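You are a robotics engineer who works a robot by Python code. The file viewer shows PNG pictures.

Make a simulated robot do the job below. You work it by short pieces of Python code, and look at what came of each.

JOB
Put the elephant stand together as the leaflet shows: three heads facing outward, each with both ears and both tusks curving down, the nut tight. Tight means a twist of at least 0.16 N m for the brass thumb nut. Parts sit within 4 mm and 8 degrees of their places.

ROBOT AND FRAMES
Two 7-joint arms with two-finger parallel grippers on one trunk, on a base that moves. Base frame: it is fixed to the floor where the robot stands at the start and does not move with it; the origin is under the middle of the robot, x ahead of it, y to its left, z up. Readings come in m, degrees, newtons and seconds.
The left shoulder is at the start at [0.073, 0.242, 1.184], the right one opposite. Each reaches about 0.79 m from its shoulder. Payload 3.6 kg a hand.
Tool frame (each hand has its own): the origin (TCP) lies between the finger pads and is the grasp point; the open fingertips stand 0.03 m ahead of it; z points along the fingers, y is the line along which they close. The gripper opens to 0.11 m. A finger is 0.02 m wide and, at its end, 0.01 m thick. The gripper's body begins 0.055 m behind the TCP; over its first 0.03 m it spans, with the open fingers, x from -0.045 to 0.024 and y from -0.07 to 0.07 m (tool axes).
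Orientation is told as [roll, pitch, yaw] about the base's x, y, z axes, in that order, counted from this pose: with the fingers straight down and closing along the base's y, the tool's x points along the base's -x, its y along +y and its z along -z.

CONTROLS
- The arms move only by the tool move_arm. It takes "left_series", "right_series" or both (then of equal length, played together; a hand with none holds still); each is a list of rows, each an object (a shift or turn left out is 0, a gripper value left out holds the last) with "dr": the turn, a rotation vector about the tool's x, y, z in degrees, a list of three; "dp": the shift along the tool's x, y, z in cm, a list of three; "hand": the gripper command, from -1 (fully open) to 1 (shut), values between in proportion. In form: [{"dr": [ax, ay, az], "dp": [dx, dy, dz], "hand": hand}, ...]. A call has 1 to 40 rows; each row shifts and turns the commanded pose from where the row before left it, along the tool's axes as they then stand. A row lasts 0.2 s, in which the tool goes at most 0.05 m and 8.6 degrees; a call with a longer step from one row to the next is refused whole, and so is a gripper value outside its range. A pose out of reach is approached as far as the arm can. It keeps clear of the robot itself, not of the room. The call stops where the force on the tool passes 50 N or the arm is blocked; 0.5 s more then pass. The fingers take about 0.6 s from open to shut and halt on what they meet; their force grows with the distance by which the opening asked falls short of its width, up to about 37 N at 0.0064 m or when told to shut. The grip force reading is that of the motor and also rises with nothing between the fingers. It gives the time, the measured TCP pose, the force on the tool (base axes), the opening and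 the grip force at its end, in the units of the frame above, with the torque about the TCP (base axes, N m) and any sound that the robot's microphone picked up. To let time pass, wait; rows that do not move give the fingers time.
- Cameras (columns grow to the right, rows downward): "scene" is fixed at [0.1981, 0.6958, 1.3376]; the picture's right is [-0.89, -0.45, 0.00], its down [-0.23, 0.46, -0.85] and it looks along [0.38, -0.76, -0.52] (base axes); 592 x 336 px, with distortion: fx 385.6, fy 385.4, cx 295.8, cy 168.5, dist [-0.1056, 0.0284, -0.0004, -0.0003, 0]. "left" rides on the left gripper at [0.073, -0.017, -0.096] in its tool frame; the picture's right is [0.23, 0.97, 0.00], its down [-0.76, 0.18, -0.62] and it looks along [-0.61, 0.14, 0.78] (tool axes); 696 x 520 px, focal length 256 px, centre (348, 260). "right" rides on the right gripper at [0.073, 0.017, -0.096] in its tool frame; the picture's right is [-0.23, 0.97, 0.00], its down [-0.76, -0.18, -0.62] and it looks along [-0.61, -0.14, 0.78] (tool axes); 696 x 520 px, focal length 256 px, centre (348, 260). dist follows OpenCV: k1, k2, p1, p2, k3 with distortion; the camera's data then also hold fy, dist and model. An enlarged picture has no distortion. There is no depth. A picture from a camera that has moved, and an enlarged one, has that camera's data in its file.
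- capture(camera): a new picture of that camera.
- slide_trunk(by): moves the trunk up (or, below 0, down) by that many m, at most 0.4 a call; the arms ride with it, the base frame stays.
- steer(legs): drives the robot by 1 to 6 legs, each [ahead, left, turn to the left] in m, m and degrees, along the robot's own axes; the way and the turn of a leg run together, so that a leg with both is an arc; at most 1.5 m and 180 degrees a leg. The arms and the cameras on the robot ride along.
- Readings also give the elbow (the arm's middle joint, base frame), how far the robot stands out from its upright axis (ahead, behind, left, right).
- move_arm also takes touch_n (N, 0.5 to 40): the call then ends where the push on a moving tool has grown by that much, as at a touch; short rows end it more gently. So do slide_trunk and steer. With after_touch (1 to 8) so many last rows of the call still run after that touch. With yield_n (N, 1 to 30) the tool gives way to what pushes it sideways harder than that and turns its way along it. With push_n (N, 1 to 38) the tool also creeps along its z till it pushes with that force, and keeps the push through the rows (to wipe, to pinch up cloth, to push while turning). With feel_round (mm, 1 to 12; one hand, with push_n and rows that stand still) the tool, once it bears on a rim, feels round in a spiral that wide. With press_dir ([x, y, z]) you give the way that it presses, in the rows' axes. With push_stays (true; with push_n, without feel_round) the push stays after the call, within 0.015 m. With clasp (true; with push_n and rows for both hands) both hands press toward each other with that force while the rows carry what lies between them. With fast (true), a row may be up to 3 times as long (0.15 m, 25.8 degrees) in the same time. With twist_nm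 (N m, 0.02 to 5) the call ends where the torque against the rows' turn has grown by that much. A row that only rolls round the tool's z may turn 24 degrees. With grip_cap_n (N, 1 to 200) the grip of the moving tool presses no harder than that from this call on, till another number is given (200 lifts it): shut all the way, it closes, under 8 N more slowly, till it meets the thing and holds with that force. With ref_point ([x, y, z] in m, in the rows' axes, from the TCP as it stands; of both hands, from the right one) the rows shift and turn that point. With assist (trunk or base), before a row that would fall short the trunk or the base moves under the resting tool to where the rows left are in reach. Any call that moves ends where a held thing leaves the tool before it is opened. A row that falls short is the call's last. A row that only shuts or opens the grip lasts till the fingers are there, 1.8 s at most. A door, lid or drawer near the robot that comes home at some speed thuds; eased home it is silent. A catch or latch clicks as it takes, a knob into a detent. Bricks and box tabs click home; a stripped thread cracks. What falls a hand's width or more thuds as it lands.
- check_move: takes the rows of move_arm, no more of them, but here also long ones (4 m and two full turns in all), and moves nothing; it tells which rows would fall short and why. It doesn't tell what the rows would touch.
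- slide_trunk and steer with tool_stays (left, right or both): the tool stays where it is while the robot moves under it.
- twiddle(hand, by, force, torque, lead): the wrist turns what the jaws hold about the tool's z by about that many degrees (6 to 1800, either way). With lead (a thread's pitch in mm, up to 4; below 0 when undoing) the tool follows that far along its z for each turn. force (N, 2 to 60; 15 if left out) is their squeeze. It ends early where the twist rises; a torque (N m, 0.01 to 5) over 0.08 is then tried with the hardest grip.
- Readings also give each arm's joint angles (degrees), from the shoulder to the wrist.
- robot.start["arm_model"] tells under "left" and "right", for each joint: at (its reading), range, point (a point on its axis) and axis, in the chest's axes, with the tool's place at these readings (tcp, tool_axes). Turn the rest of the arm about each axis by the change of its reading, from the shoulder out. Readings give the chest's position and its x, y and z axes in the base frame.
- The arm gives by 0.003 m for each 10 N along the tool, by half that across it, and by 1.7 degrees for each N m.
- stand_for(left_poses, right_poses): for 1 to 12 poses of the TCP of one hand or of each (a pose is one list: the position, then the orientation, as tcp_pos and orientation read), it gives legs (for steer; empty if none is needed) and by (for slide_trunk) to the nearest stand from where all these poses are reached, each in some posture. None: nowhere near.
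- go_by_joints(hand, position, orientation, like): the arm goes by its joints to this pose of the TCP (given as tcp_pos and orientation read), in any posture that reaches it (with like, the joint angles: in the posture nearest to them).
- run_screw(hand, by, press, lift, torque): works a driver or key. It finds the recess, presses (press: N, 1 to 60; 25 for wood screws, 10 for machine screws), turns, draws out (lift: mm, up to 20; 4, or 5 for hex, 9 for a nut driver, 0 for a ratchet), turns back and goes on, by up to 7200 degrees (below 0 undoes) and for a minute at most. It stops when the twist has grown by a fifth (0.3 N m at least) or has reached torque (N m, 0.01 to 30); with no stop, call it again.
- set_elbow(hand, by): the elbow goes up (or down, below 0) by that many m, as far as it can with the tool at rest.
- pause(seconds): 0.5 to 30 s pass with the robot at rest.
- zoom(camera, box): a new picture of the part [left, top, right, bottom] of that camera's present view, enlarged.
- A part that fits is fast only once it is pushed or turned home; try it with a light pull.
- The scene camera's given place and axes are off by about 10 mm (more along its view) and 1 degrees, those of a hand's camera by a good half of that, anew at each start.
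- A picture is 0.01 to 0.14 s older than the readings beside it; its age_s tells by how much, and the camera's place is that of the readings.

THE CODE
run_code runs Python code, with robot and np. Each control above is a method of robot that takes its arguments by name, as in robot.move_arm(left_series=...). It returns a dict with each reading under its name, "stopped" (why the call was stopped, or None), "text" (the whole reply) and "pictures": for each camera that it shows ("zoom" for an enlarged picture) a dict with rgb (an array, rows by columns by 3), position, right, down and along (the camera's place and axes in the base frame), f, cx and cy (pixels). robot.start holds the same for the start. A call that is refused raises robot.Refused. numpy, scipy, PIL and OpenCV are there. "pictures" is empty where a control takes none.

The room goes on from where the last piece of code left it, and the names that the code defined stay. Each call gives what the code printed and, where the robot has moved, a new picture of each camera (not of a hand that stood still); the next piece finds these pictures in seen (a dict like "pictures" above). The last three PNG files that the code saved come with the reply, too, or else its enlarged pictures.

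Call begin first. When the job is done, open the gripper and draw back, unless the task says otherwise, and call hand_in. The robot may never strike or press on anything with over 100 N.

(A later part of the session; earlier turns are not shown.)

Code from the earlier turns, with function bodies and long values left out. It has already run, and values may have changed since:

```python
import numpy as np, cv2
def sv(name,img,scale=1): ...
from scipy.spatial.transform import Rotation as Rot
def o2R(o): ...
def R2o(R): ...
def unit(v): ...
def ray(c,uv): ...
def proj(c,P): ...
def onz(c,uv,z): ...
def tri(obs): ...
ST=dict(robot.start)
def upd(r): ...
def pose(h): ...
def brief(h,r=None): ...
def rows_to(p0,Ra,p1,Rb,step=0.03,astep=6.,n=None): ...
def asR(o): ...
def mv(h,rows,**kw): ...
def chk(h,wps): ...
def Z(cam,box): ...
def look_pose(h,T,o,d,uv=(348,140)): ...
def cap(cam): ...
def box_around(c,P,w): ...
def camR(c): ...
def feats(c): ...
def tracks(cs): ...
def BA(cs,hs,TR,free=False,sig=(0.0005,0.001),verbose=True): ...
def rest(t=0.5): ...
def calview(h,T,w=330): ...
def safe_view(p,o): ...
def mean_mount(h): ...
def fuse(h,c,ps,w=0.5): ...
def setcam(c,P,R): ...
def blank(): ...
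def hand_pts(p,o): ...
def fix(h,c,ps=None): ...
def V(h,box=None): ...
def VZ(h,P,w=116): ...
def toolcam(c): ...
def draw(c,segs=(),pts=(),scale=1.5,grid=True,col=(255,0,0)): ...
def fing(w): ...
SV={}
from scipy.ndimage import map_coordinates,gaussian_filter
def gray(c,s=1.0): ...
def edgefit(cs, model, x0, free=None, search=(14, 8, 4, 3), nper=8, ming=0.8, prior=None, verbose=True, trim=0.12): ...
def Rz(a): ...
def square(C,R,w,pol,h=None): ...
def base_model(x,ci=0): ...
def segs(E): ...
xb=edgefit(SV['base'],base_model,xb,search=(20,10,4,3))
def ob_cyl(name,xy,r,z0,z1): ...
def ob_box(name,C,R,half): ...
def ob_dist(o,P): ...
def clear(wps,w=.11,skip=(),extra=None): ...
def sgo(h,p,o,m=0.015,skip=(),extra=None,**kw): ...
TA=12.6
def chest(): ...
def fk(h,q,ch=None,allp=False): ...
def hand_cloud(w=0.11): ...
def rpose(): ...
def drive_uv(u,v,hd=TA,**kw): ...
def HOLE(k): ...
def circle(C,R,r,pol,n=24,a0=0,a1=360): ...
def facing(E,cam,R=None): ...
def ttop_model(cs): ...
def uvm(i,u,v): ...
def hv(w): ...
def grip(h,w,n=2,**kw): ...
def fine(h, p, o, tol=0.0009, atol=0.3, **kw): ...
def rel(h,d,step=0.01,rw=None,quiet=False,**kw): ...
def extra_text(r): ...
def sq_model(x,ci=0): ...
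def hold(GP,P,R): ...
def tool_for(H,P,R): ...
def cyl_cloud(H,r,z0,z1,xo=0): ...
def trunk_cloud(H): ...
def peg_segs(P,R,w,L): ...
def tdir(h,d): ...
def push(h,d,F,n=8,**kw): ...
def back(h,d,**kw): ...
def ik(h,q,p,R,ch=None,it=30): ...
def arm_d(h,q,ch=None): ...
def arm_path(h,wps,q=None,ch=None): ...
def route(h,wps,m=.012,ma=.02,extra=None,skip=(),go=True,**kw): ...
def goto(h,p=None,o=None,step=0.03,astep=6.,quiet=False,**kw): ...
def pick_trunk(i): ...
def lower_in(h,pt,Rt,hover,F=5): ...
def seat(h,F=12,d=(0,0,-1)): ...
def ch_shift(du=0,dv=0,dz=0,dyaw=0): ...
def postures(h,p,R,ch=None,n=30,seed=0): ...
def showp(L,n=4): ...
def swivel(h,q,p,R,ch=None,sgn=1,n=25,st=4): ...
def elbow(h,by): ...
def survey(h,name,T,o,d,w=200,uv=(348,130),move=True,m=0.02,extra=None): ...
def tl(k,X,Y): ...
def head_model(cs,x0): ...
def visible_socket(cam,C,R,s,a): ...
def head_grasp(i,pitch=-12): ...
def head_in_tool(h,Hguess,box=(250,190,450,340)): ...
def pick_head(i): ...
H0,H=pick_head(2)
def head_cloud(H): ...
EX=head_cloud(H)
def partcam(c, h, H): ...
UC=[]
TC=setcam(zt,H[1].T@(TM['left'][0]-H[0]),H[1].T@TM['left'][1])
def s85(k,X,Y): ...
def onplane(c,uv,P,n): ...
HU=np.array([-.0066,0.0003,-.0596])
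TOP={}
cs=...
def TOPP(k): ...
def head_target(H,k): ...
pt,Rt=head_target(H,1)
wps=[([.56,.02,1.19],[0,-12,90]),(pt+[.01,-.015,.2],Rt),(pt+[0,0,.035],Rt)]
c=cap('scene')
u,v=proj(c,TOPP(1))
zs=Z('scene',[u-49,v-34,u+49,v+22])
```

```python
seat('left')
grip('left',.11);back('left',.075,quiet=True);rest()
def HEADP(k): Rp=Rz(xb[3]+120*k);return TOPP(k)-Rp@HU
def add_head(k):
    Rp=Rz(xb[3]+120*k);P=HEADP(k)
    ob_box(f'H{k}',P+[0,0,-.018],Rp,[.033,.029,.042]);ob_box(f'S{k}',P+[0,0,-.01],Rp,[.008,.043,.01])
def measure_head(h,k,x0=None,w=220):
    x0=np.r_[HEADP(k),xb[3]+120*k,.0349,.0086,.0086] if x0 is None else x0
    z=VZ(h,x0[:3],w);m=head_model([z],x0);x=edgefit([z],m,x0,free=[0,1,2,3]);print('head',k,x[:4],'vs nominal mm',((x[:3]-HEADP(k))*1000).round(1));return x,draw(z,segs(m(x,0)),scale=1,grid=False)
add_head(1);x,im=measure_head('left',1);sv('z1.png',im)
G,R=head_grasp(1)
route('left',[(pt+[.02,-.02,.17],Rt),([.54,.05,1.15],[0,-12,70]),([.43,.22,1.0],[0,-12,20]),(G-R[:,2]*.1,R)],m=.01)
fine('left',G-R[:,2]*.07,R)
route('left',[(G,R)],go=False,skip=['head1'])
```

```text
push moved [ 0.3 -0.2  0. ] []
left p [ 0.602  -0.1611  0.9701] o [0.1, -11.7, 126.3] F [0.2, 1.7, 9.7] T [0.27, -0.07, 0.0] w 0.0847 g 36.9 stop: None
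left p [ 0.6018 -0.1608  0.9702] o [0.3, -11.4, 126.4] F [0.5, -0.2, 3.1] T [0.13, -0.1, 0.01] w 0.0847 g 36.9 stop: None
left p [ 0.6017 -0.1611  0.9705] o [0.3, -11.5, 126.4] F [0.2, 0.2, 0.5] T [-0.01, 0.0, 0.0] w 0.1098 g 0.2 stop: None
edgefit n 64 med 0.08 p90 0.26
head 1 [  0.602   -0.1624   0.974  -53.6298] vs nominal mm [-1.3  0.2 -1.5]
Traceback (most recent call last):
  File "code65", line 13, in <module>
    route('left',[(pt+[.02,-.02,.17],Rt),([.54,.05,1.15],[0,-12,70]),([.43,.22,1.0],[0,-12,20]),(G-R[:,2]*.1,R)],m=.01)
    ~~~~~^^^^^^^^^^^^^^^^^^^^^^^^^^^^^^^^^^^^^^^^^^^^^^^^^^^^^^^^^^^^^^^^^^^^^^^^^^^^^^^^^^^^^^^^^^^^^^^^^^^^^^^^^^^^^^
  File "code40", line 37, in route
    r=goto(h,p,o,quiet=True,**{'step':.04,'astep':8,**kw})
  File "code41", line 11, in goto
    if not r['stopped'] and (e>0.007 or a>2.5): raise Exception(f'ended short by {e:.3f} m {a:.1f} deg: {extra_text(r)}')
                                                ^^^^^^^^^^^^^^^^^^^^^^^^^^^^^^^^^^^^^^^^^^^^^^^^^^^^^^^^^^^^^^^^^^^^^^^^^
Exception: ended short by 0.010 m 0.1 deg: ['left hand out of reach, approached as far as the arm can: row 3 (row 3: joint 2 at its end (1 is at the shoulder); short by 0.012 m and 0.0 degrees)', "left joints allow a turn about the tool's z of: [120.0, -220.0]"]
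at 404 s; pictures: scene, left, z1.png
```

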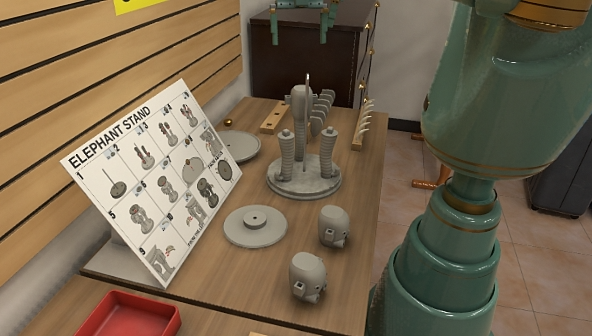

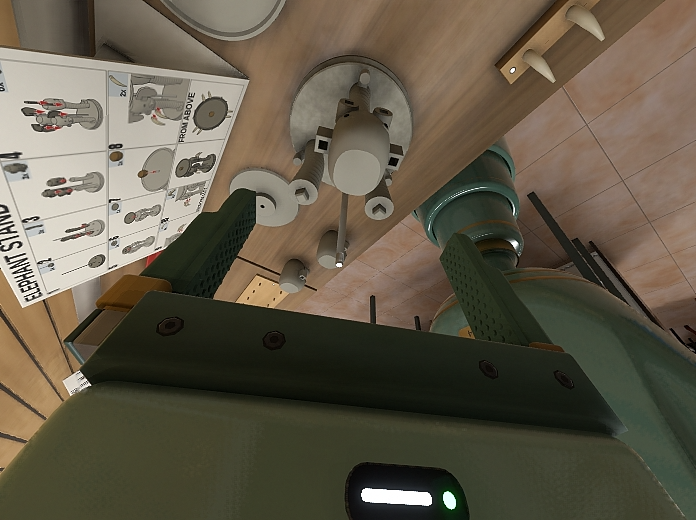

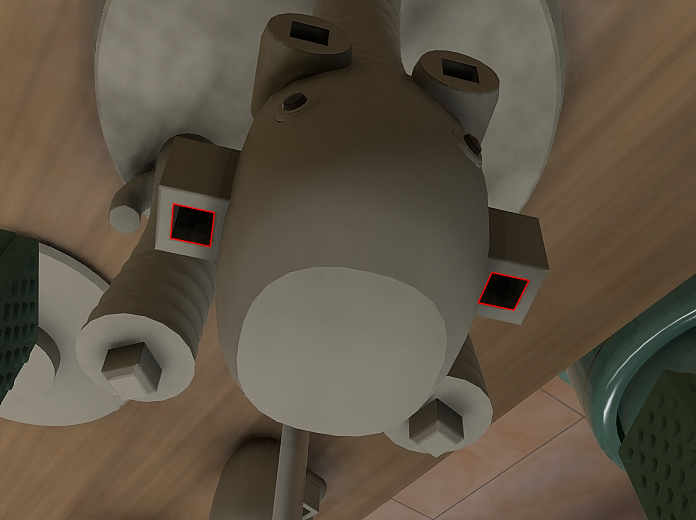

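```python
route('left',[([.54,.05,1.16],[0,-12,70]),([.43,.22,1.0],[0,-12,20]),(G-R[:,2]*.1,R)],m=.01)
fine('left',G-R[:,2]*.07,R)
route('left',[(G,R)],go=False,skip=['head1'])
```

```text
left at [0.3649 0.2498 0.9182] [0.0, -11.8, -2.4] q [80.1, 81.3, -119.9, 125.2, -145.4, 56.8, -150.1] arm head1 0.215 hand {'head1': 0.044, 'rod': 0.054, 'head0': 0.066, 'H1': 0.103}
fine err mm [-0.1566 -0.1118 -0.6627] deg [ 0.13 -0.14  0.04]
{'table': 0.028, 'head0': 0.041, 'disc': 0.106, 'boss': 0.155} ({'head1': 0.115, 'head0': 0.156, 'table': 0.2}, array([  67.,   66., -120.,  107., -151.,   42., -136.]), np.float64(0.0)) every row is in reach
at 413 s; pictures: scene, left
```

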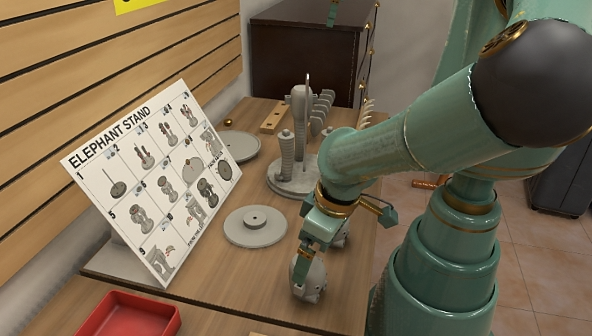

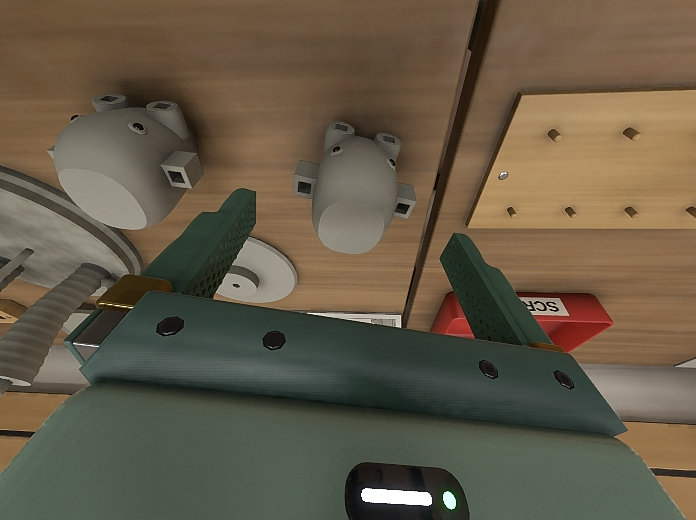

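```python
H0,H=pick_head(1);EX=head_cloud(H)
grip('left',0,grip_cap_n=200)
pt,Rt=head_target(H,2);print(pt,R2o(Rt))
wps=[([.47,.2,1.04],[0,-12,70]),([.55,.12,1.05],[0,-12,160]),(pt+[.02,.05,.08],Rt),(pt+[0,0,.035],Rt)]
route('left',wps+[(pt,Rt)],extra=EX,go=False)
```

```text
left p [0.3837 0.2472 0.8157] o [0.1, -12.3, -2.4] F [0.2, 0.2, -0.1] T [-0.01, -0.02, 0.01] w 0.1098 g 0.1 stop: None
left p [0.3845 0.2476 0.8165] o [0.1, -12.2, -2.4] F [-0.7, 0.8, -0.1] T [0.0, -0.03, -0.01] w 0.0851 g 22.2 stop: None
left p [0.3845 0.2497 0.8352] o [0.0, -12.2, -2.4] F [-0.1, 0.1, -3.1] T [-0.03, -0.03, -0.01] w 0.0851 g 22.5 stop: None
left p [0.3832 0.2501 0.9339] o [0.0, -12.2, -2.4] F [0.2, -0.4, -3.0] T [0.04, 0.03, -0.01] w 0.0851 g 22.1 stop: None
edgefit n 50 med 0.41 p90 1.4
head in tool shift mm [ 2.3522  0.1229 -0.098 ] yaw -0.15
left p [0.3831 0.25   0.9343] o [-0.1, -11.9, -2.5] F [0.5, 0.1, -2.2] T [0.0, -0.02, -0.02] w 0.0847 g 36.7 stop: None
[ 0.5895 -0.0429  0.9706] [   0.0539  -12.1306 -113.6576]
{'T2': -0.016, 'rod': 0.031, 'H1': 0.044, 'S1': 0.052} ({'rod': 0.097, 'H1': 0.148, 'S1': 0.176}, array([  58.,   12.,  -62.,   78., -156.,  116.,   71.]), np.float64(0.0)) every row is in reach
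at 423 s; pictures: scene, left, z0.png
```

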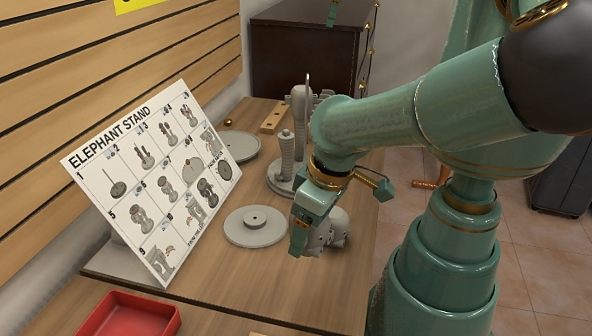

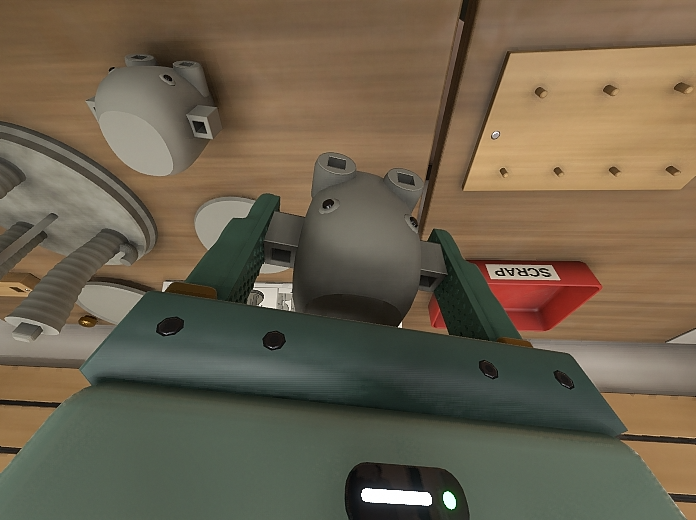

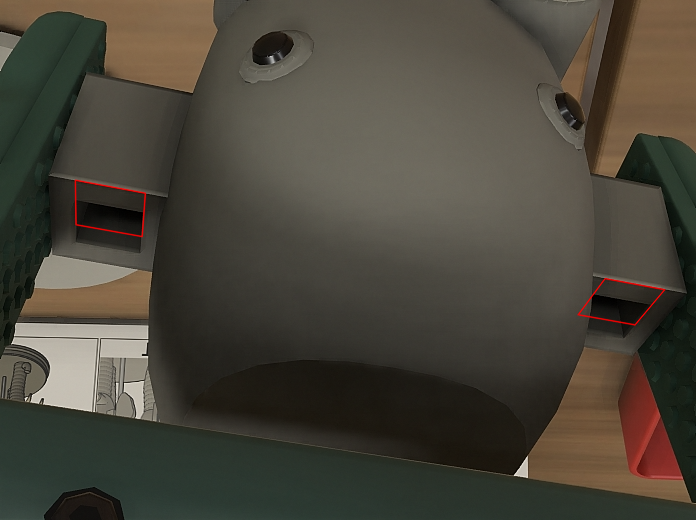

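```python
def score(cs,model,x,n=6):
    tot=0;cnt=0;ts=np.linspace(.15,.85,n)[:,None]
    for ci,c in enumerate(cs):
        g=gray(c,1.5);E=model(x,ci)
        a=proj(c,np.array([e[0] for e in E]));b=proj(c,np.array([e[1] for e in E]));I=proj(c,np.array([e[2] for e in E]));pol=np.array([e[3] for e in E])
        t=b-a;t/=np.linalg.norm(t,axis=1)[:,None];nn=np.c_[-t[:,1],t[:,0]];nn*=-np.sign(((I-a)*nn).sum(1))[:,None]
        m=a[None]+ts[:,:,None]*(b-a)[None]
        f=lambda q:map_coordinates(g,[q[...,1].ravel(),q[...,0].ravel()],order=1,mode='nearest').reshape(n,-1)
        d=f(m+2.5*nn)-f(m-2.5*nn);d=np.where(pol!=0,d*pol,abs(d));tot+=np.tanh(d/12).sum();cnt+=d.size
    return tot/cnt
def coarse(cs,model,x0,dims,rng_,step):
    import itertools
    best=(-9,None)
    for d in itertools.product(*[np.arange(-r,r+1e-9,s) for r,s in zip(rng_,step)]):
        x=np.array(x0,float);x[list(dims)]+=d;s=score(cs,model,x)
        if s>best[0]: best=(s,x)
    return best[1],best[0]
RX=np.array([[0,0,1.],[0,1,0],[-1,0,0]])   # square in the y-z plane
def tsock_model(x,ci=0): return square(np.array([.0275,x[0],x[1]]),RX,x[3],1)+square(np.array([.0275,x[2],x[1]]),RX,x[3],1)
xs=edgefit([TC],tsock_model,[.0179,-.0402,-.0173,.0086],search=(10,5,3));print(xs)
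TS=xs
def head_edges(P,R,ears=(1,-1),tusks=True):
    E=[]
    for s in ears: E+=square(P+R@[0,s*.0349,0],R,.0086,1)
    if tusks:
        for y in(TS[0],TS[2]): E+=square(P+R@[.0275,y,TS[1]],R@RX,TS[3],1)
    return E
def head_in_tool(h,Hg,box=(245,140,455,297)):
    z=V(h,list(box));c=toolcam(z)
    def m(x,ci): return head_edges(x[:3],Hg[1]@Rot.from_rotvec(np.radians(x[3:6])).as_matrix())
    x,s=coarse([c],m,np.r_[Hg[0],0,0,0],(0,1,2),(.003,.002,.003),(.0005,.0005,.001))
    x=edgefit([c],m,x,free=[0,1,2,4,5],search=(4,3,3))
    print('score',round(s,2),'head in tool shift mm',(x[:3]-Hg[0])*1000,'rot',x[3:].round(2))
    return (x[:3],Hg[1]@Rot.from_rotvec(np.radians(x[3:6])).as_matrix()),draw(c,segs(m(x,0)),scale=1,grid=False)
H,im=head_in_tool('left',H0);sv('z0.png',im);print(H[0],H0[0])
```

```text
edgefit n 64 med 0.23 p90 0.42
[ 0.0175 -0.0407 -0.0177  0.0086]
edgefit n 121 med 0.22 p90 0.74
score 0.87 head in tool shift mm [-1.202   0.1218  0.6622] rot [ 0.   -0.07 -0.04]
[-0.0028  0.0004 -0.0044] [-0.0016  0.0002 -0.0051]
at 423 s; pictures: z0.png
```

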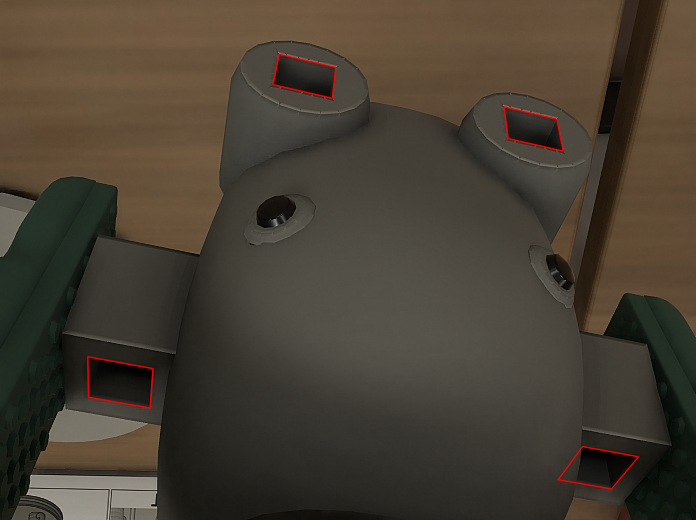

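```python
EX=head_cloud(H);pt,Rt=head_target(H,2)
wps=[([.47,.2,1.04],[0,-12,70]),([.55,.12,1.05],[0,-12,160]),(pt+[.02,.05,.08],Rt),(pt+[0,0,.035],Rt)]
route('left',wps,extra=EX)
e=lower_in('left',pt,Rt,.02)
c=cap('scene');u,v=proj(c,TOPP(2));zs=Z('scene',[u-49,v-34,u+49,v+22]);sv('z1.png',zs['rgb'],1.2)
```

```text
left at [ 0.5889 -0.039   1.0068] [0.4, -12.2, -114.0] q [66.3, 15.9, -70.2, 82.1, -143.2, 111.7, 77.9] arm rod 0.126 hand {'T2': 0.019, 'rod': 0.031, 'H1': 0.044, 'S1': 0.055}
fine err mm [-0.646   0.393  -0.5049] deg [ 0.21 -0.12  0.13]
left p [ 0.5907 -0.0405  0.9689] o [0.0, -12.3, -113.5] F [-0.8, 0.0, -2.7] T [-0.01, 0.06, 0.01] w 0.0847 g 37.0 stop: None
stopped offset from seat mm [ 0.3 -0.6 -0.8]
at 437 s; pictures: scene, left, z1.png
```

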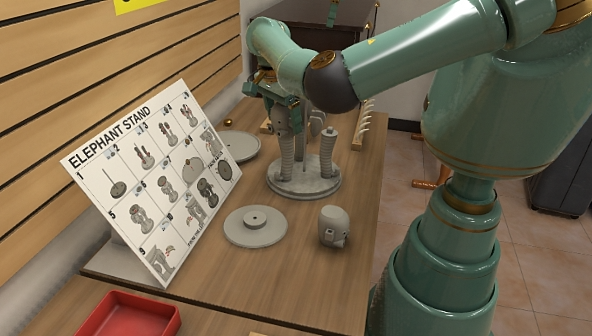

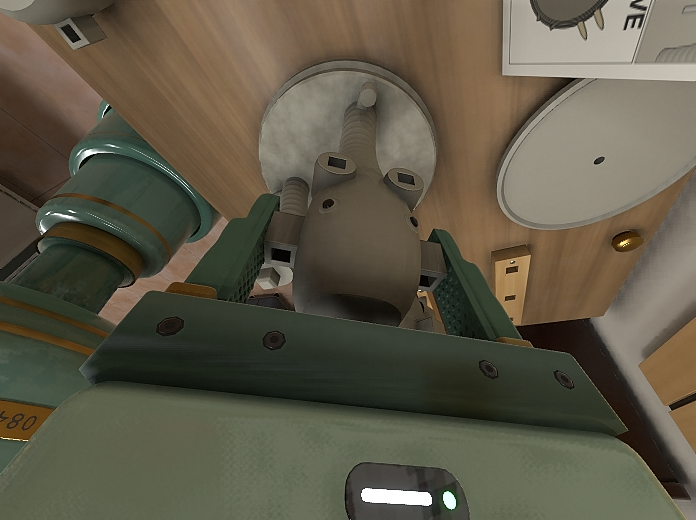

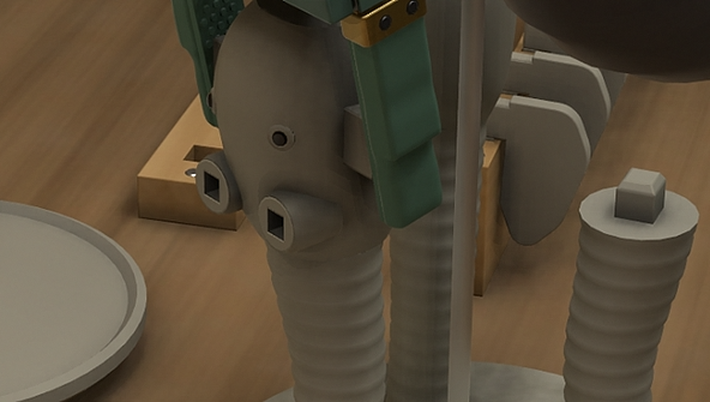

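```python
seat('left')
grip('left',.11);back('left',.075,quiet=True);rest()
add_head(2);x,im=measure_head('left',2);sv('z1.png',im)
route('left',[(pt+[.01,.07,.13],Rt),([.55,.13,1.1],[0,-12,160]),([.5,.15,1.08],[0,-12,70])],m=.01)
r=drive_uv(0.02,-0.2)
G,R=head_grasp(0)
route('left',[([.42,.12,1.0],[0,-12,20]),(G-R[:,2]*.1,R),(G,R)],go=False,skip=['head0'])
```

```text
push moved [-0.4 -0.2 -0.2] []
left p [ 0.5903 -0.0407  0.9687] o [-0.1, -12.3, -113.5] F [-2.2, 0.2, 9.7] T [0.06, 0.18, -0.03] w 0.0847 g 36.8 stop: None
left p [ 0.5904 -0.0406  0.9687] o [-0.2, -12.5, -113.5] F [-0.8, 0.3, 0.9] T [0.0, 0.11, 0.02] w 0.0847 g 36.5 stop: None
left p [ 0.5909 -0.0408  0.9682] o [0.2, -12.0, -113.6] F [0.2, 0.0, -0.6] T [-0.03, 0.02, -0.01] w 0.1096 g 0.1 stop: None
edgefit n 64 med 0.02 p90 0.25
head 2 [ 0.5895 -0.0424  0.9748 66.5294] vs nominal mm [-1.  -1.1 -0.6]
left at [0.4999 0.1492 1.0818] [0.0, -12.1, 70.0] q [103.1, 48.1, -108.2, 119.0, -131.3, 102.3, -82.7] arm H2 0.259 hand {'H2': 0.027, 'S2': 0.037, 'rod': 0.066, 'H1': 0.067}
robot 0.0612 -0.1923 12.0 uv [ 0.0178 -0.201 ] None [0.482, 0.327, 0.525, 0.607]
{'table': 0.028, 'disc': 0.091, 'base': 0.1, 'S2': 0.124} ({'head0': 0.115, 'S2': 0.183, 'T0': 0.191}, array([  72.,   39., -122.,  101., -151.,   57., -116.]), np.float64(0.0)) every row is in reach
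at 452 s; pictures: scene, right, left, z1.png
```

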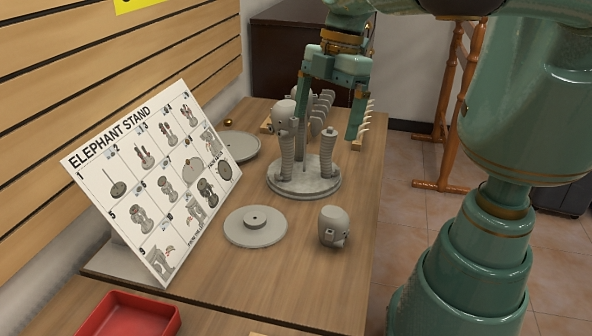

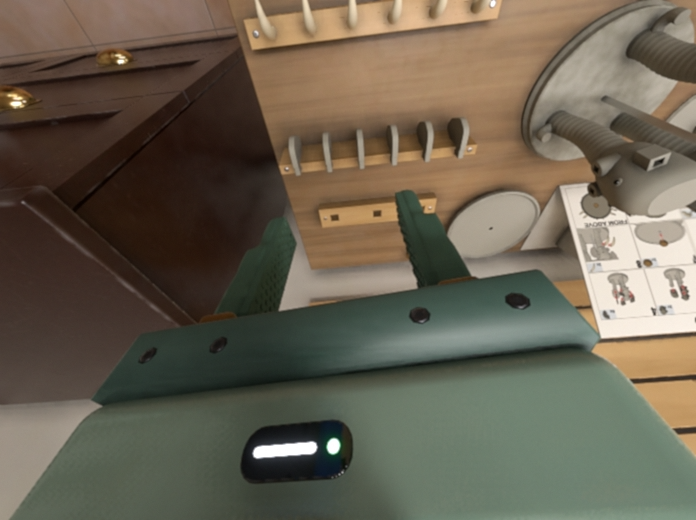

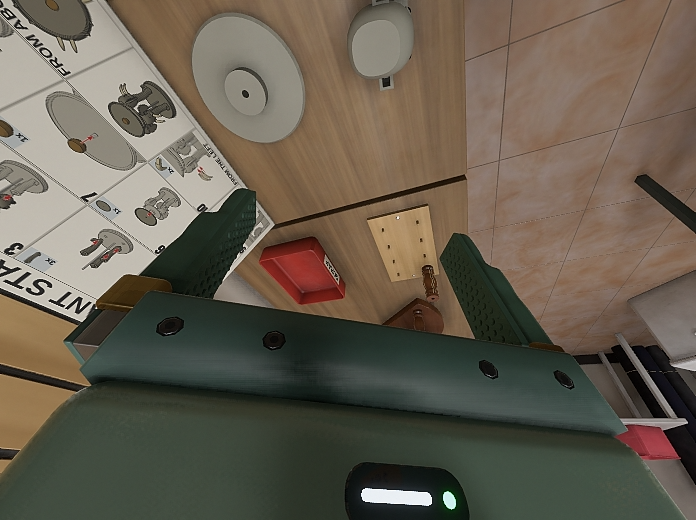

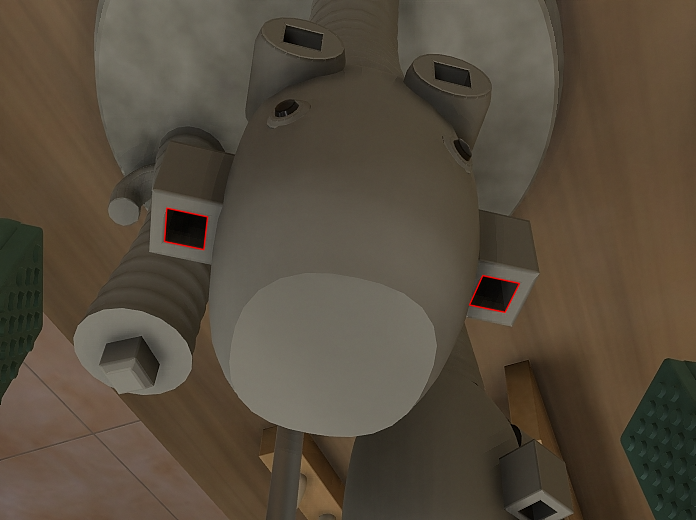

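```python
route('left',[([.42,.12,1.0],[0,-12,20]),(G-R[:,2]*.1,R)])
fine('left',G-R[:,2]*.07,R)
H0,H=pick_head(0);EX=head_cloud(H)
grip('left',0,grip_cap_n=200)
pt,Rt=head_target(H,0);print(pt,R2o(Rt))
wps=[([.42,.05,1.03],Rt),(pt+[-.03,0,.06],Rt),(pt+[0,0,.035],Rt)]
route('left',wps+[(pt,Rt)],extra=EX,go=False)
```

```text
left at [0.3758 0.0881 0.918 ] [0.5, -11.9, 3.5] q [85.6, 46.7, -122.5, 120.7, -149.6, 69.4, -118.3] arm head0 0.214 hand {'head0': 0.044, 'S2': 0.124, 'table': 0.126, 'H2': 0.129}
fine err mm [ 0.4242 -1.185   0.855 ] deg [-0.16 -0.   -0.37]
left p [0.3923 0.0936 0.8163] o [0.0, -12.0, 3.7] F [0.0, -0.6, 0.6] T [-0.01, -0.02, 0.02] w 0.1096 g 0.1 stop: None
left p [0.3928 0.0928 0.8172] o [0.0, -12.1, 3.6] F [0.0, 0.3, 0.2] T [-0.05, 0.04, -0.01] w 0.085 g 22.1 stop: None
left p [0.3919 0.093  0.8352] o [0.0, -12.1, 3.6] F [0.2, -0.6, -1.8] T [-0.01, 0.04, 0.01] w 0.085 g 22.3 stop: None
left p [0.3928 0.0931 0.9362] o [0.0, -12.1, 3.6] F [0.5, -0.3, -3.0] T [0.01, 0.0, 0.02] w 0.085 g 21.9 stop: None
edgefit n 121 med 0.03 p90 0.5
score 0.88 head in tool shift mm [-0.7103  1.2091  0.3127] rot [0.   0.17 0.13]
left p [0.3928 0.0929 0.9365] o [0.0, -12.0, 3.6] F [0.1, -0.6, -1.9] T [0.02, 0.02, 0.02] w 0.085 g 36.7 stop: None
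[ 0.4893 -0.1137  0.9707] [  0.0192 -11.9046   6.2138]
{'T0': -0.016, 'rod': 0.03, 'H1': 0.044, 'H2': 0.044} ({'rod': 0.1, 'H1': 0.15, 'H2': 0.15}, array([  88.,    7., -110.,   92., -132.,   80., -117.]), np.float64(0.0)) every row is in reach
at 469 s; pictures: scene, left, z0.png
```

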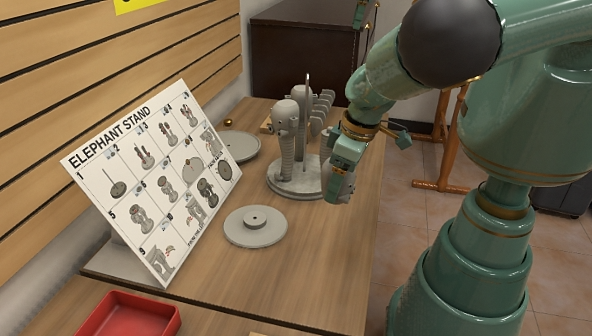

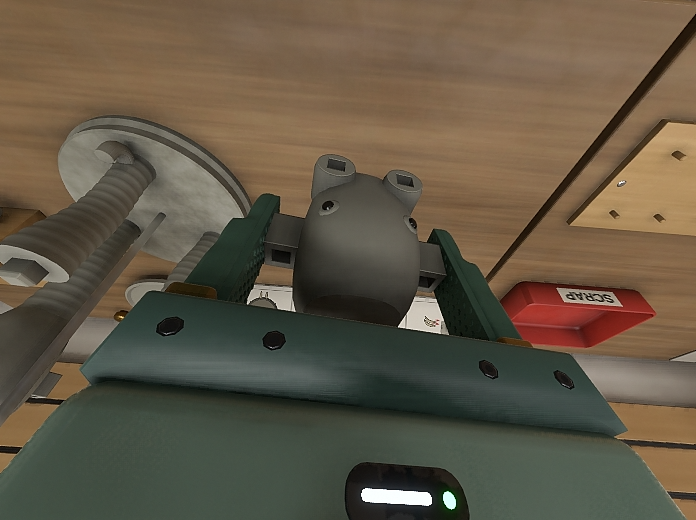

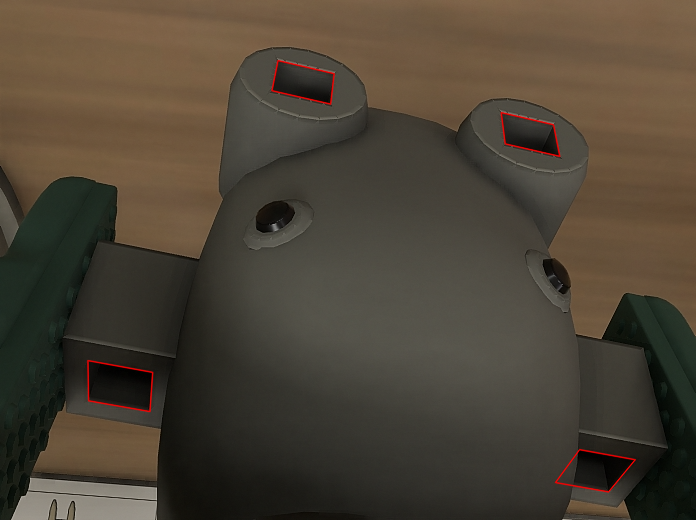

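```python
route('left',wps,extra=EX)
e=lower_in('left',pt,Rt,.02)
if abs(e[2])<2.5:
    seat('left');grip('left',.11);back('left',.075,quiet=True);rest()
    add_head(0);x,im=measure_head('left',0);sv('z1.png',im)
```

```text
left at [ 0.4895 -0.1134  1.0039] [-0.2, -11.7, 6.2] q [92.3, 8.3, -109.0, 95.1, -129.2, 82.3, -117.8] arm rod 0.125 hand {'T0': 0.019, 'rod': 0.03, 'H1': 0.044, 'H2': 0.044}
fine err mm [ 0.2352 -0.3126 -1.2492] deg [ 0.37 -0.03 -0.12]
left p [ 0.4899 -0.1137  0.969 ] o [0.1, -11.9, 6.2] F [-1.4, -0.8, -2.2] T [0.0, 0.01, -0.03] w 0.085 g 36.5 stop: None
stopped offset from seat mm [ 0.9 -0.  -1.6]
push moved [0.  0.3 0. ] []
left p [ 0.4899 -0.1134  0.969 ] o [0.0, -11.8, 6.3] F [-0.4, 0.3, 10.2] T [0.1, -0.02, 0.0] w 0.085 g 36.9 stop: None
left p [ 0.49   -0.1129  0.9695] o [-0.3, -11.9, 6.2] F [1.4, -0.5, 3.6] T [-0.01, -0.16, 0.03] w 0.085 g 36.8 stop: None
left p [ 0.4901 -0.1126  0.9699] o [-0.2, -11.8, 6.2] F [0.9, -0.7, -1.0] T [-0.01, -0.01, -0.01] w 0.1097 g 0.1 stop: None
edgefit n 64 med 0.01 p90 0.23
head 0 [   0.4923   -0.1131    0.9742 -173.7067] vs nominal mm [ 0.3 -0.1 -1.3]
at 487 s; pictures: scene, left, z1.png
```

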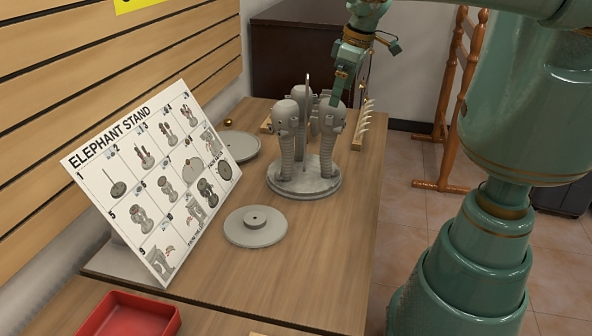

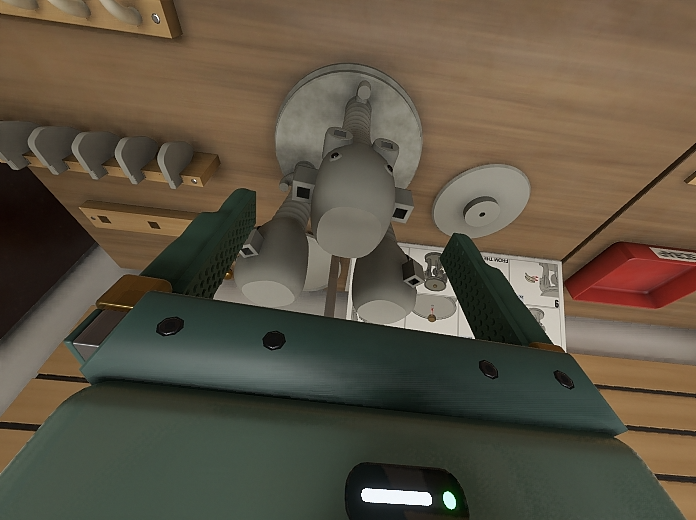

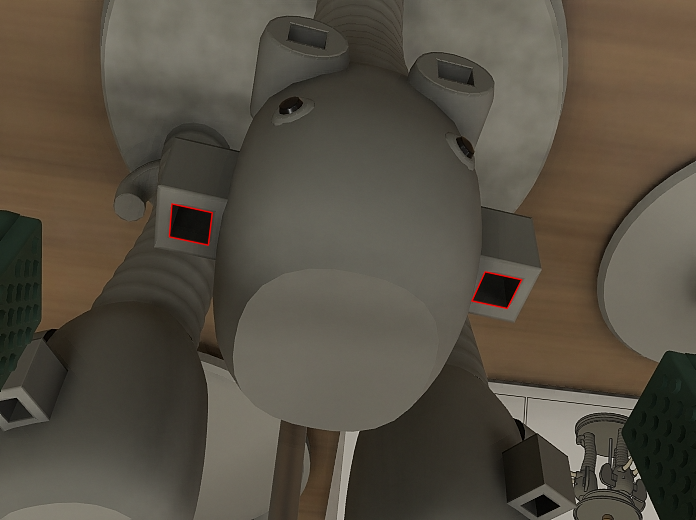

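```python
route('left',[([.44,-.05,1.12],[0,-12,20]),([.45,.18,1.15],[0,-12,30])])
r=drive_uv(0.08,-0.2)
ER=np.array([.645,-.45,.835])
SV['ears']=[]
for o,d in(([0,-5,TA],.27),([0,-30,TA+50],.28),([-10,-30,TA-45],.27)):
    z=survey('right','ears',ER,o,d,w=400,uv=(348,130))
for i,z in enumerate(SV['ears']): sv(f'z{i}.png',draw(z))
```

```text
left at [0.4467 0.1816 1.1487] [0.4, -11.6, 30.1] q [115.8, 55.7, -113.0, 113.2, -119.7, 93.6, -133.9] arm shelf 0.347 hand {'H0': 0.027, 'S0': 0.038, 'rod': 0.066, 'H1': 0.067}
robot 0.1209 -0.1771 12.1 uv [ 0.0794 -0.1992] None [0.491, 0.304, 0.557, 0.606]
at 500 s; pictures: scene, right, left, z0.png, z1.png, z2.png
```

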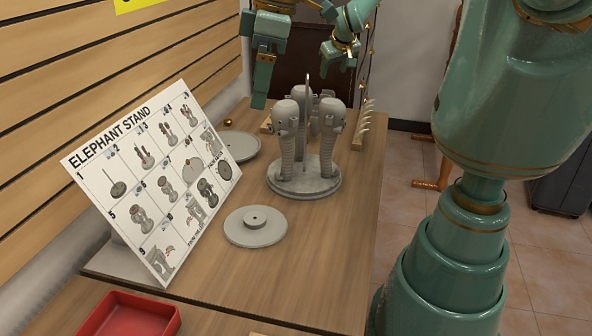

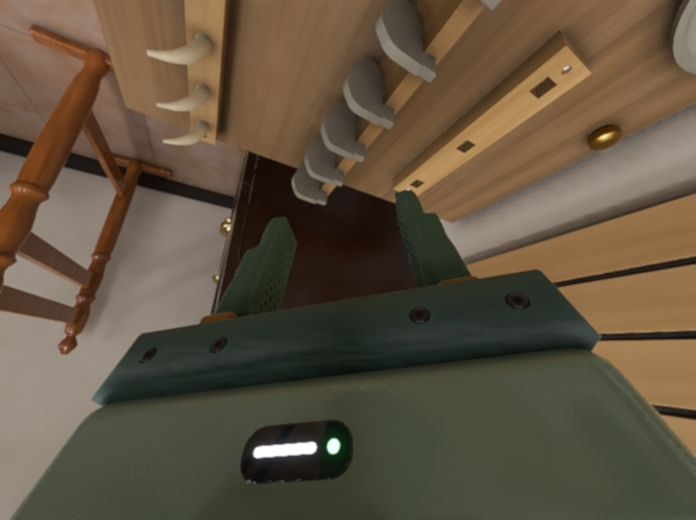

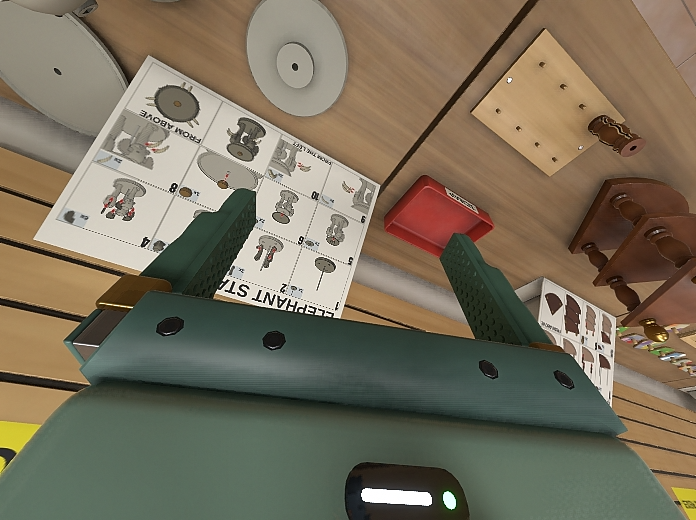

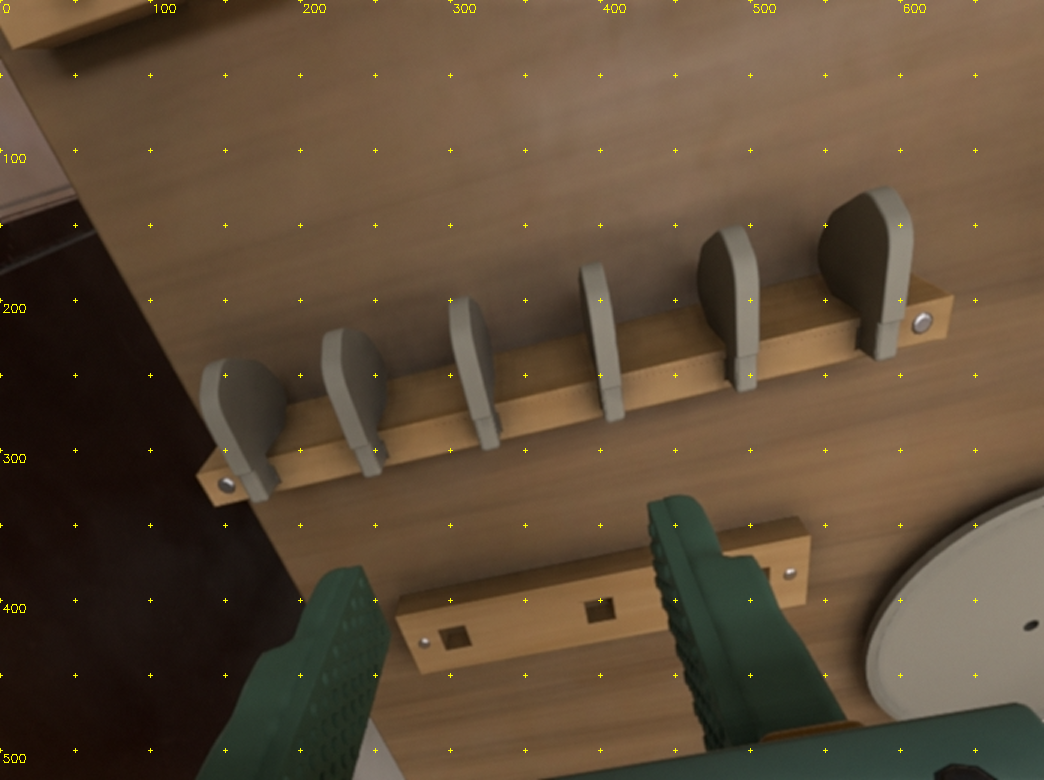

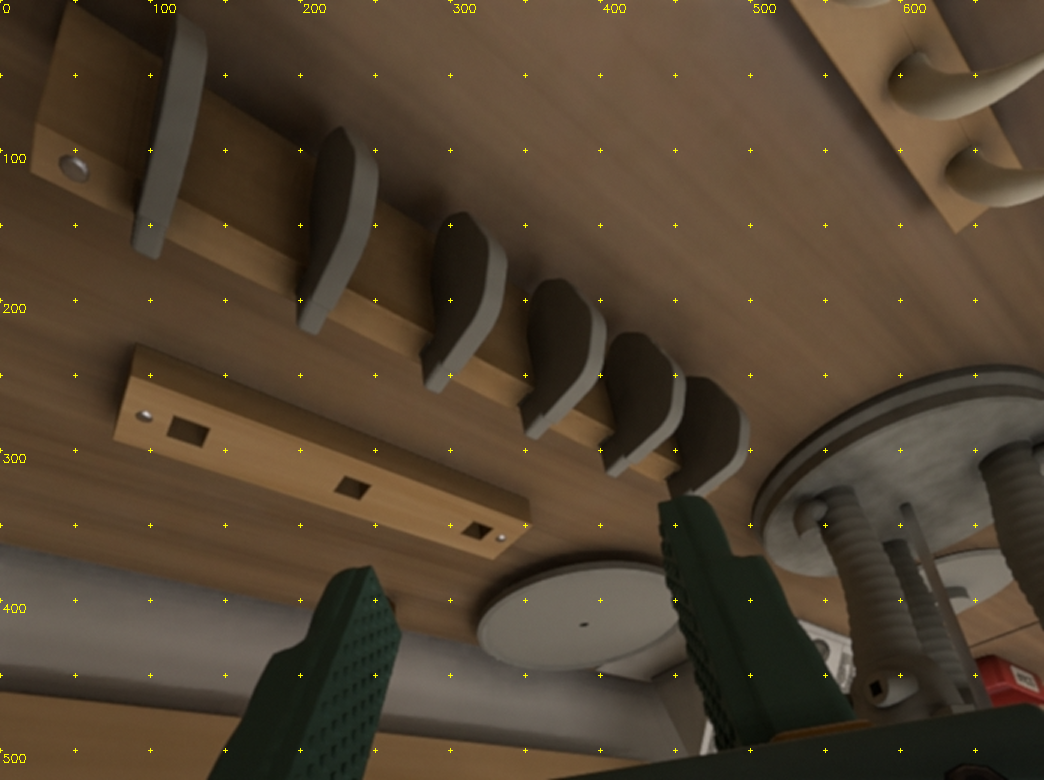

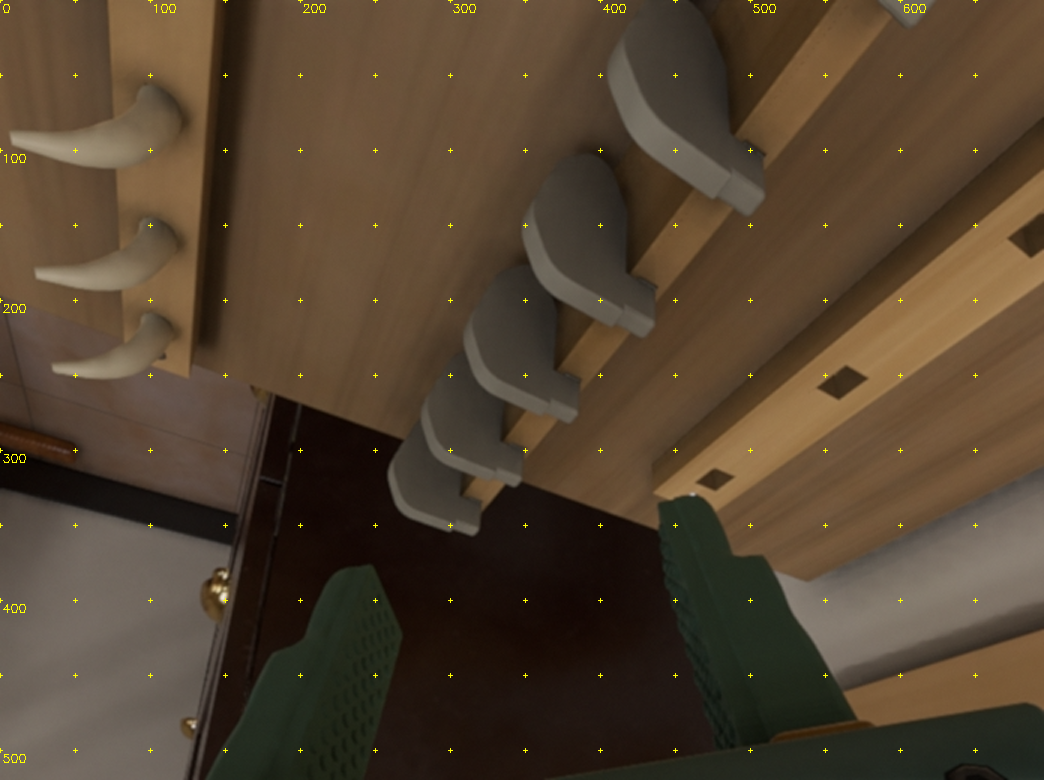

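```python
L=SV['ears']
obs={5:[(259,500),(147,256),(476,532)],4:[(373,475),(309,332),(517,483)],3:[(491,448),(433,391),(573,417)],2:[(615,420),(532,437),(648,330)],1:[(746,389),(613,475),(756,205)]}
EB={}
for i,o in obs.items():
    P,r=tri([(c,np.array(uv)/1.5) for c,uv in zip(L,o)]);EB[i]=P;print(i,P,Rz(-TA)@P,r)
EB[0]=onz(L[0],np.array((886,358))/1.5,np.mean([p[2] for p in EB.values()]));print(EB[0],Rz(-TA)@EB[0])
ob_box('ears',Rz(TA)@[.515,-.575,.80],Rz(TA),[.035,.15,.037])
T=EB[5]+Rz(TA)@[-.025,0,-.03]
z=survey('right','ear5',T,[0,-50,TA+75],.2,w=170)
def plane_grid(O,ex,ez,xs,zs): return [[O+x*ex+zs[0]*ez,O+x*ex+zs[-1]*ez] for x in xs]+[[O+xs[0]*ex+z*ez,O+xs[-1]*ex+z*ez] for z in zs]
def rectify(c,O,ex,ez,xr,zr,s=8000,grid=.01):
    xs=np.arange(xr[0],xr[1],1/s);zs=np.arange(zr[1],zr[0],-1/s)
    P=O+xs[None,:,None]*ex+zs[:,None,None]*ez;uv=proj(c,P).astype(np.float32)
    im=cv2.remap(c['rgb'],uv[...,0],uv[...,1],cv2.INTER_CUBIC);im=np.clip(im*1.6,0,255).astype(np.uint8)
    if grid:
        for x in np.arange(np.ceil(xr[0]/grid),xr[1]/grid)*grid:
            for z in np.arange(np.ceil(zr[0]/grid),zr[1]/grid)*grid:
                q=(int((x-xr[0])*s),int((zr[1]-z)*s));cv2.drawMarker(im,q,(255,0,0) if abs(x)+abs(z)<1e-6 else (255,255,0),cv2.MARKER_CROSS,7,1)
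            cv2.putText(im,str(int(round(x*1000))),(int((x-xr[0])*s)-8,12),0,.4,(255,255,0),1)
        for z in np.arange(np.ceil(zr[0]/grid),zr[1]/grid)*grid: cv2.putText(im,str(int(round(z*1000))),(0,int((zr[1]-z)*s)+4),0,.4,(255,255,0),1)
    return im
eu,ev,ez=Rz(TA).T
if z is not None: sv('z0.png',rectify(z,EB[5]-ev*.004,-eu,ez,(-.015,.07),(-.085,.012)));sv('z1.png',z['rgb'])
```

```text
5 [ 0.7047 -0.559   0.8435] [ 0.5658 -0.6993  0.8435] [0.0008 0.0005 0.0005]
4 [ 0.6935 -0.5104  0.8438] [ 0.5655 -0.6494  0.8438] [0.0005 0.0005 0.0001]
3 [ 0.683  -0.4618  0.8431] [ 0.5658 -0.5997  0.8431] [0.0007 0.0004 0.0003]
2 [ 0.6722 -0.4134  0.8431] [ 0.5658 -0.5501  0.8431] [0.0009 0.0007 0.0002]
1 [ 0.6611 -0.3648  0.8433] [ 0.5656 -0.5002  0.8433] [0.0009 0.0009 0.0004]
[ 0.6511 -0.3164  0.8434] [ 0.5664 -0.4509  0.8434]
skip view [0, -50, 87.6] route refused {'cab': -0.086, 'ears': 0.039, 'tusks': 0.078, 'H1': 0.095} ({'cab': -0.042, 'H1': 0.165, 'tusks': 0.178}, array([  45.,   56.,  -46.,   13.,  160., -102.,  -79.]), np.float64(0.0734)) right hand would fall short: row 7 (row 7: the arm is stretched; short by 0.027 m and 14.0 degrees; the last pose is in reach with the trunk move
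at 500 s; pictures: scene
```

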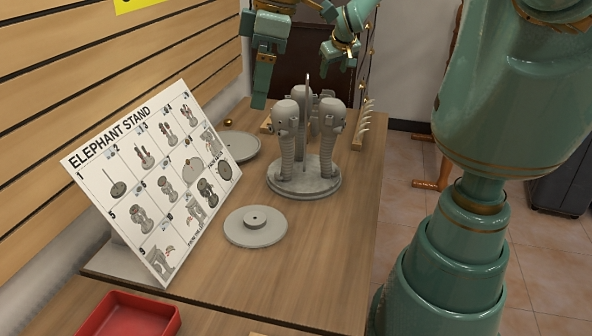

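```python
ob_box('ears',Rz(TA)@[.54,-.575,.80],Rz(TA),[.036,.15,.045])
def EARB(i): return Rz(TA)@[.5657,-.4505-.04976*i,.8433]
T=EARB(1)+Rz(TA)@[-.025,0,-.03]
z=VZ('right',T,190)
a=rectify(z,EARB(1)+ev*.004,-eu,ez,(-.015,.07),(-.085,.012),s=7000)
c=cap('scene');u,v=proj(c,EARB(0)+[-.02,0,-.03]);zs=Z('scene',[u-49,v-28,u+49,v+28])
sv('z0.png',np.hstack([a,rectify(zs,EARB(0)+ev*.004,-eu,ez,(-.015,.07),(-.085,.012),s=7000)]))
```

```text
at 500 s; pictures: z0.png
```

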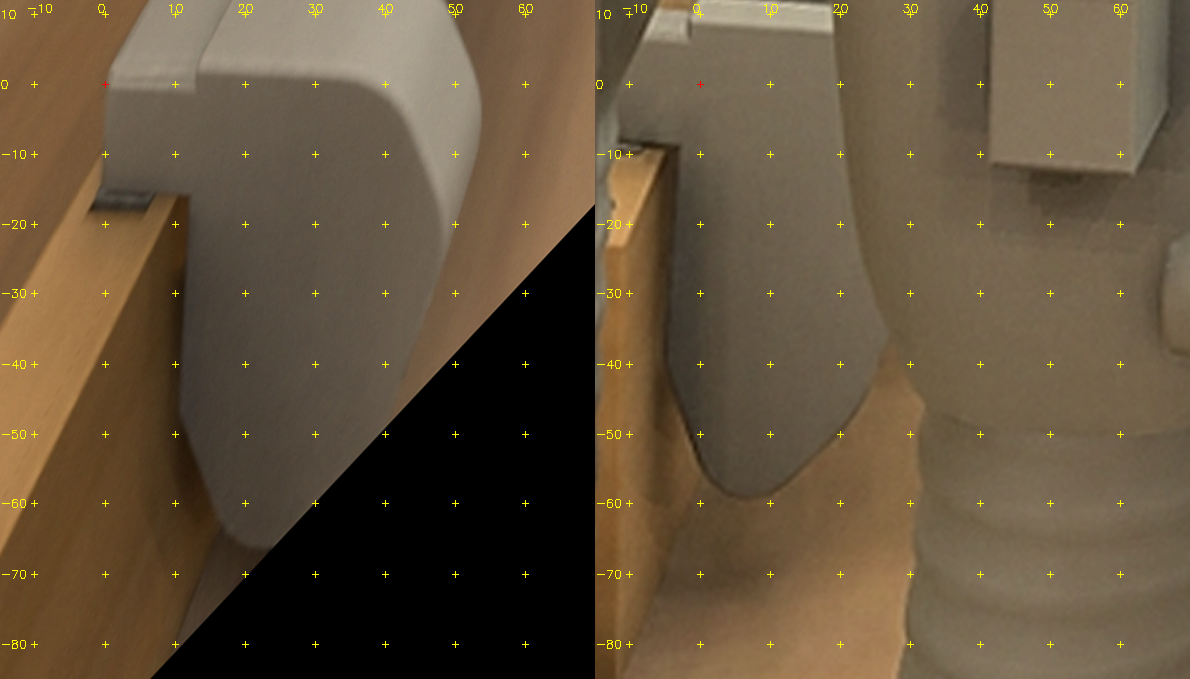

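```python
# ear frame: origin on the peg's axis at the underside of the bridge, x toward the plate, z up
def EARP(i): return EARB(i)+Rz(TA)@[-.004,0,-.0155]
RE=Rz(TA+180)
def ear_cloud(H):
    g=np.array([[x,y,z] for x in np.linspace(.009,.045,6) for y in(-.004,.004) for z in np.linspace(-.05,.017,9)]+[[-.004,y,z] for y in(-.004,.004) for z in(-.015,0,.015)])
    return H[0]+g@H[1].T
def pick_ear(i,flip=False,pitch=0):
    R=o2R([0,pitch,TA+(180 if flip else 0)]);G=EARP(i)+RE@[.025,0,.012]
    if abs(ST['right_gripper_width']-.03)>.004: mv('right',[{'hand':hv(.03)},{},{}])
    route('right',[(G+[0,0,.07],R)])
    fine('right',G+[0,0,.042],R,tol=.001)
    rest();top=V('right',[270,120,430,240])
    r=rel('right',[0,0,-.042],touch_n=4,quiet=True)
    if r['stopped']: raise Exception('touched')
    rest();pre=V('right',[270,170,430,290])
    grip('right',0,grip_cap_n=25);rest();g1=V('right',[270,170,430,290]);brief('right')
    GP=((pre['tcp'][0]+g1['tcp'][0])/2,g1['tcp'][1])
    r=rel('right',[0,0,.025],step=.003,touch_n=8)
    if r['stopped']: raise Exception('stuck')
    rel('right',[0,0,.07],step=.02,quiet=True)
    rest();g2=V('right',[270,170,430,290])
    sv('z0.png',np.hstack([c['rgb'][:,150:550] for c in(top,pre,g1,g2)]))
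    return hold(GP,EARP(i),RE),(top,pre,g1,g2)
route('right',[([.62,-.40,1.0],[0,0,TA])])
H,pics=pick_ear(0);print(H)
```

```text
right at [ 0.6206 -0.4002  0.9996] [0.3, 0.1, 12.5] q [84.4, 59.2, -100.2, 101.3, 107.3, -87.1, 68.9] arm H1 0.228 hand {'H1': 0.095, 'S1': 0.098, 'ears': 0.108, 'S0': 0.123}
right at [ 0.6225 -0.3202  0.9093] [-0.1, 0.1, 12.6] q [74.4, 42.4, -101.3, 89.0, 97.4, -78.4, 73.0] arm H1 0.107 hand {'ears': 0.035, 'H1': 0.048, 'S1': 0.066, 'T1': 0.08}
fine err mm [-0.4269 -0.0949  0.4804] deg [-0.14 -0.1  -0.01]
right p [ 0.6226 -0.3216  0.8386] o [-0.2, 0.2, 12.5] F [-0.2, -2.4, 1.8] T [-0.04, -0.02, -0.06] w 0.0072 g 28.5 stop: None
right p [ 0.6226 -0.3216  0.8386] o [-0.2, 0.2, 12.5] F [-0.2, -2.5, 1.4] T [0.0, 0.0, -0.05] w 0.0072 g 28.8 stop: None
right p [ 0.6224 -0.3224  0.8644] o [-0.1, 0.2, 12.6] F [0.4, -0.4, -0.5] T [-0.01, -0.01, 0.02] w 0.0072 g 28.8 stop: None
(array([-0.025 , -0.0005,  0.0113]), array([[ 1.    , -0.002 ,  0.0025],
       [-0.0019, -1.    , -0.0033],
       [ 0.0025,  0.0033, -1.    ]]))
at 516 s; pictures: scene, right, z0.png
```

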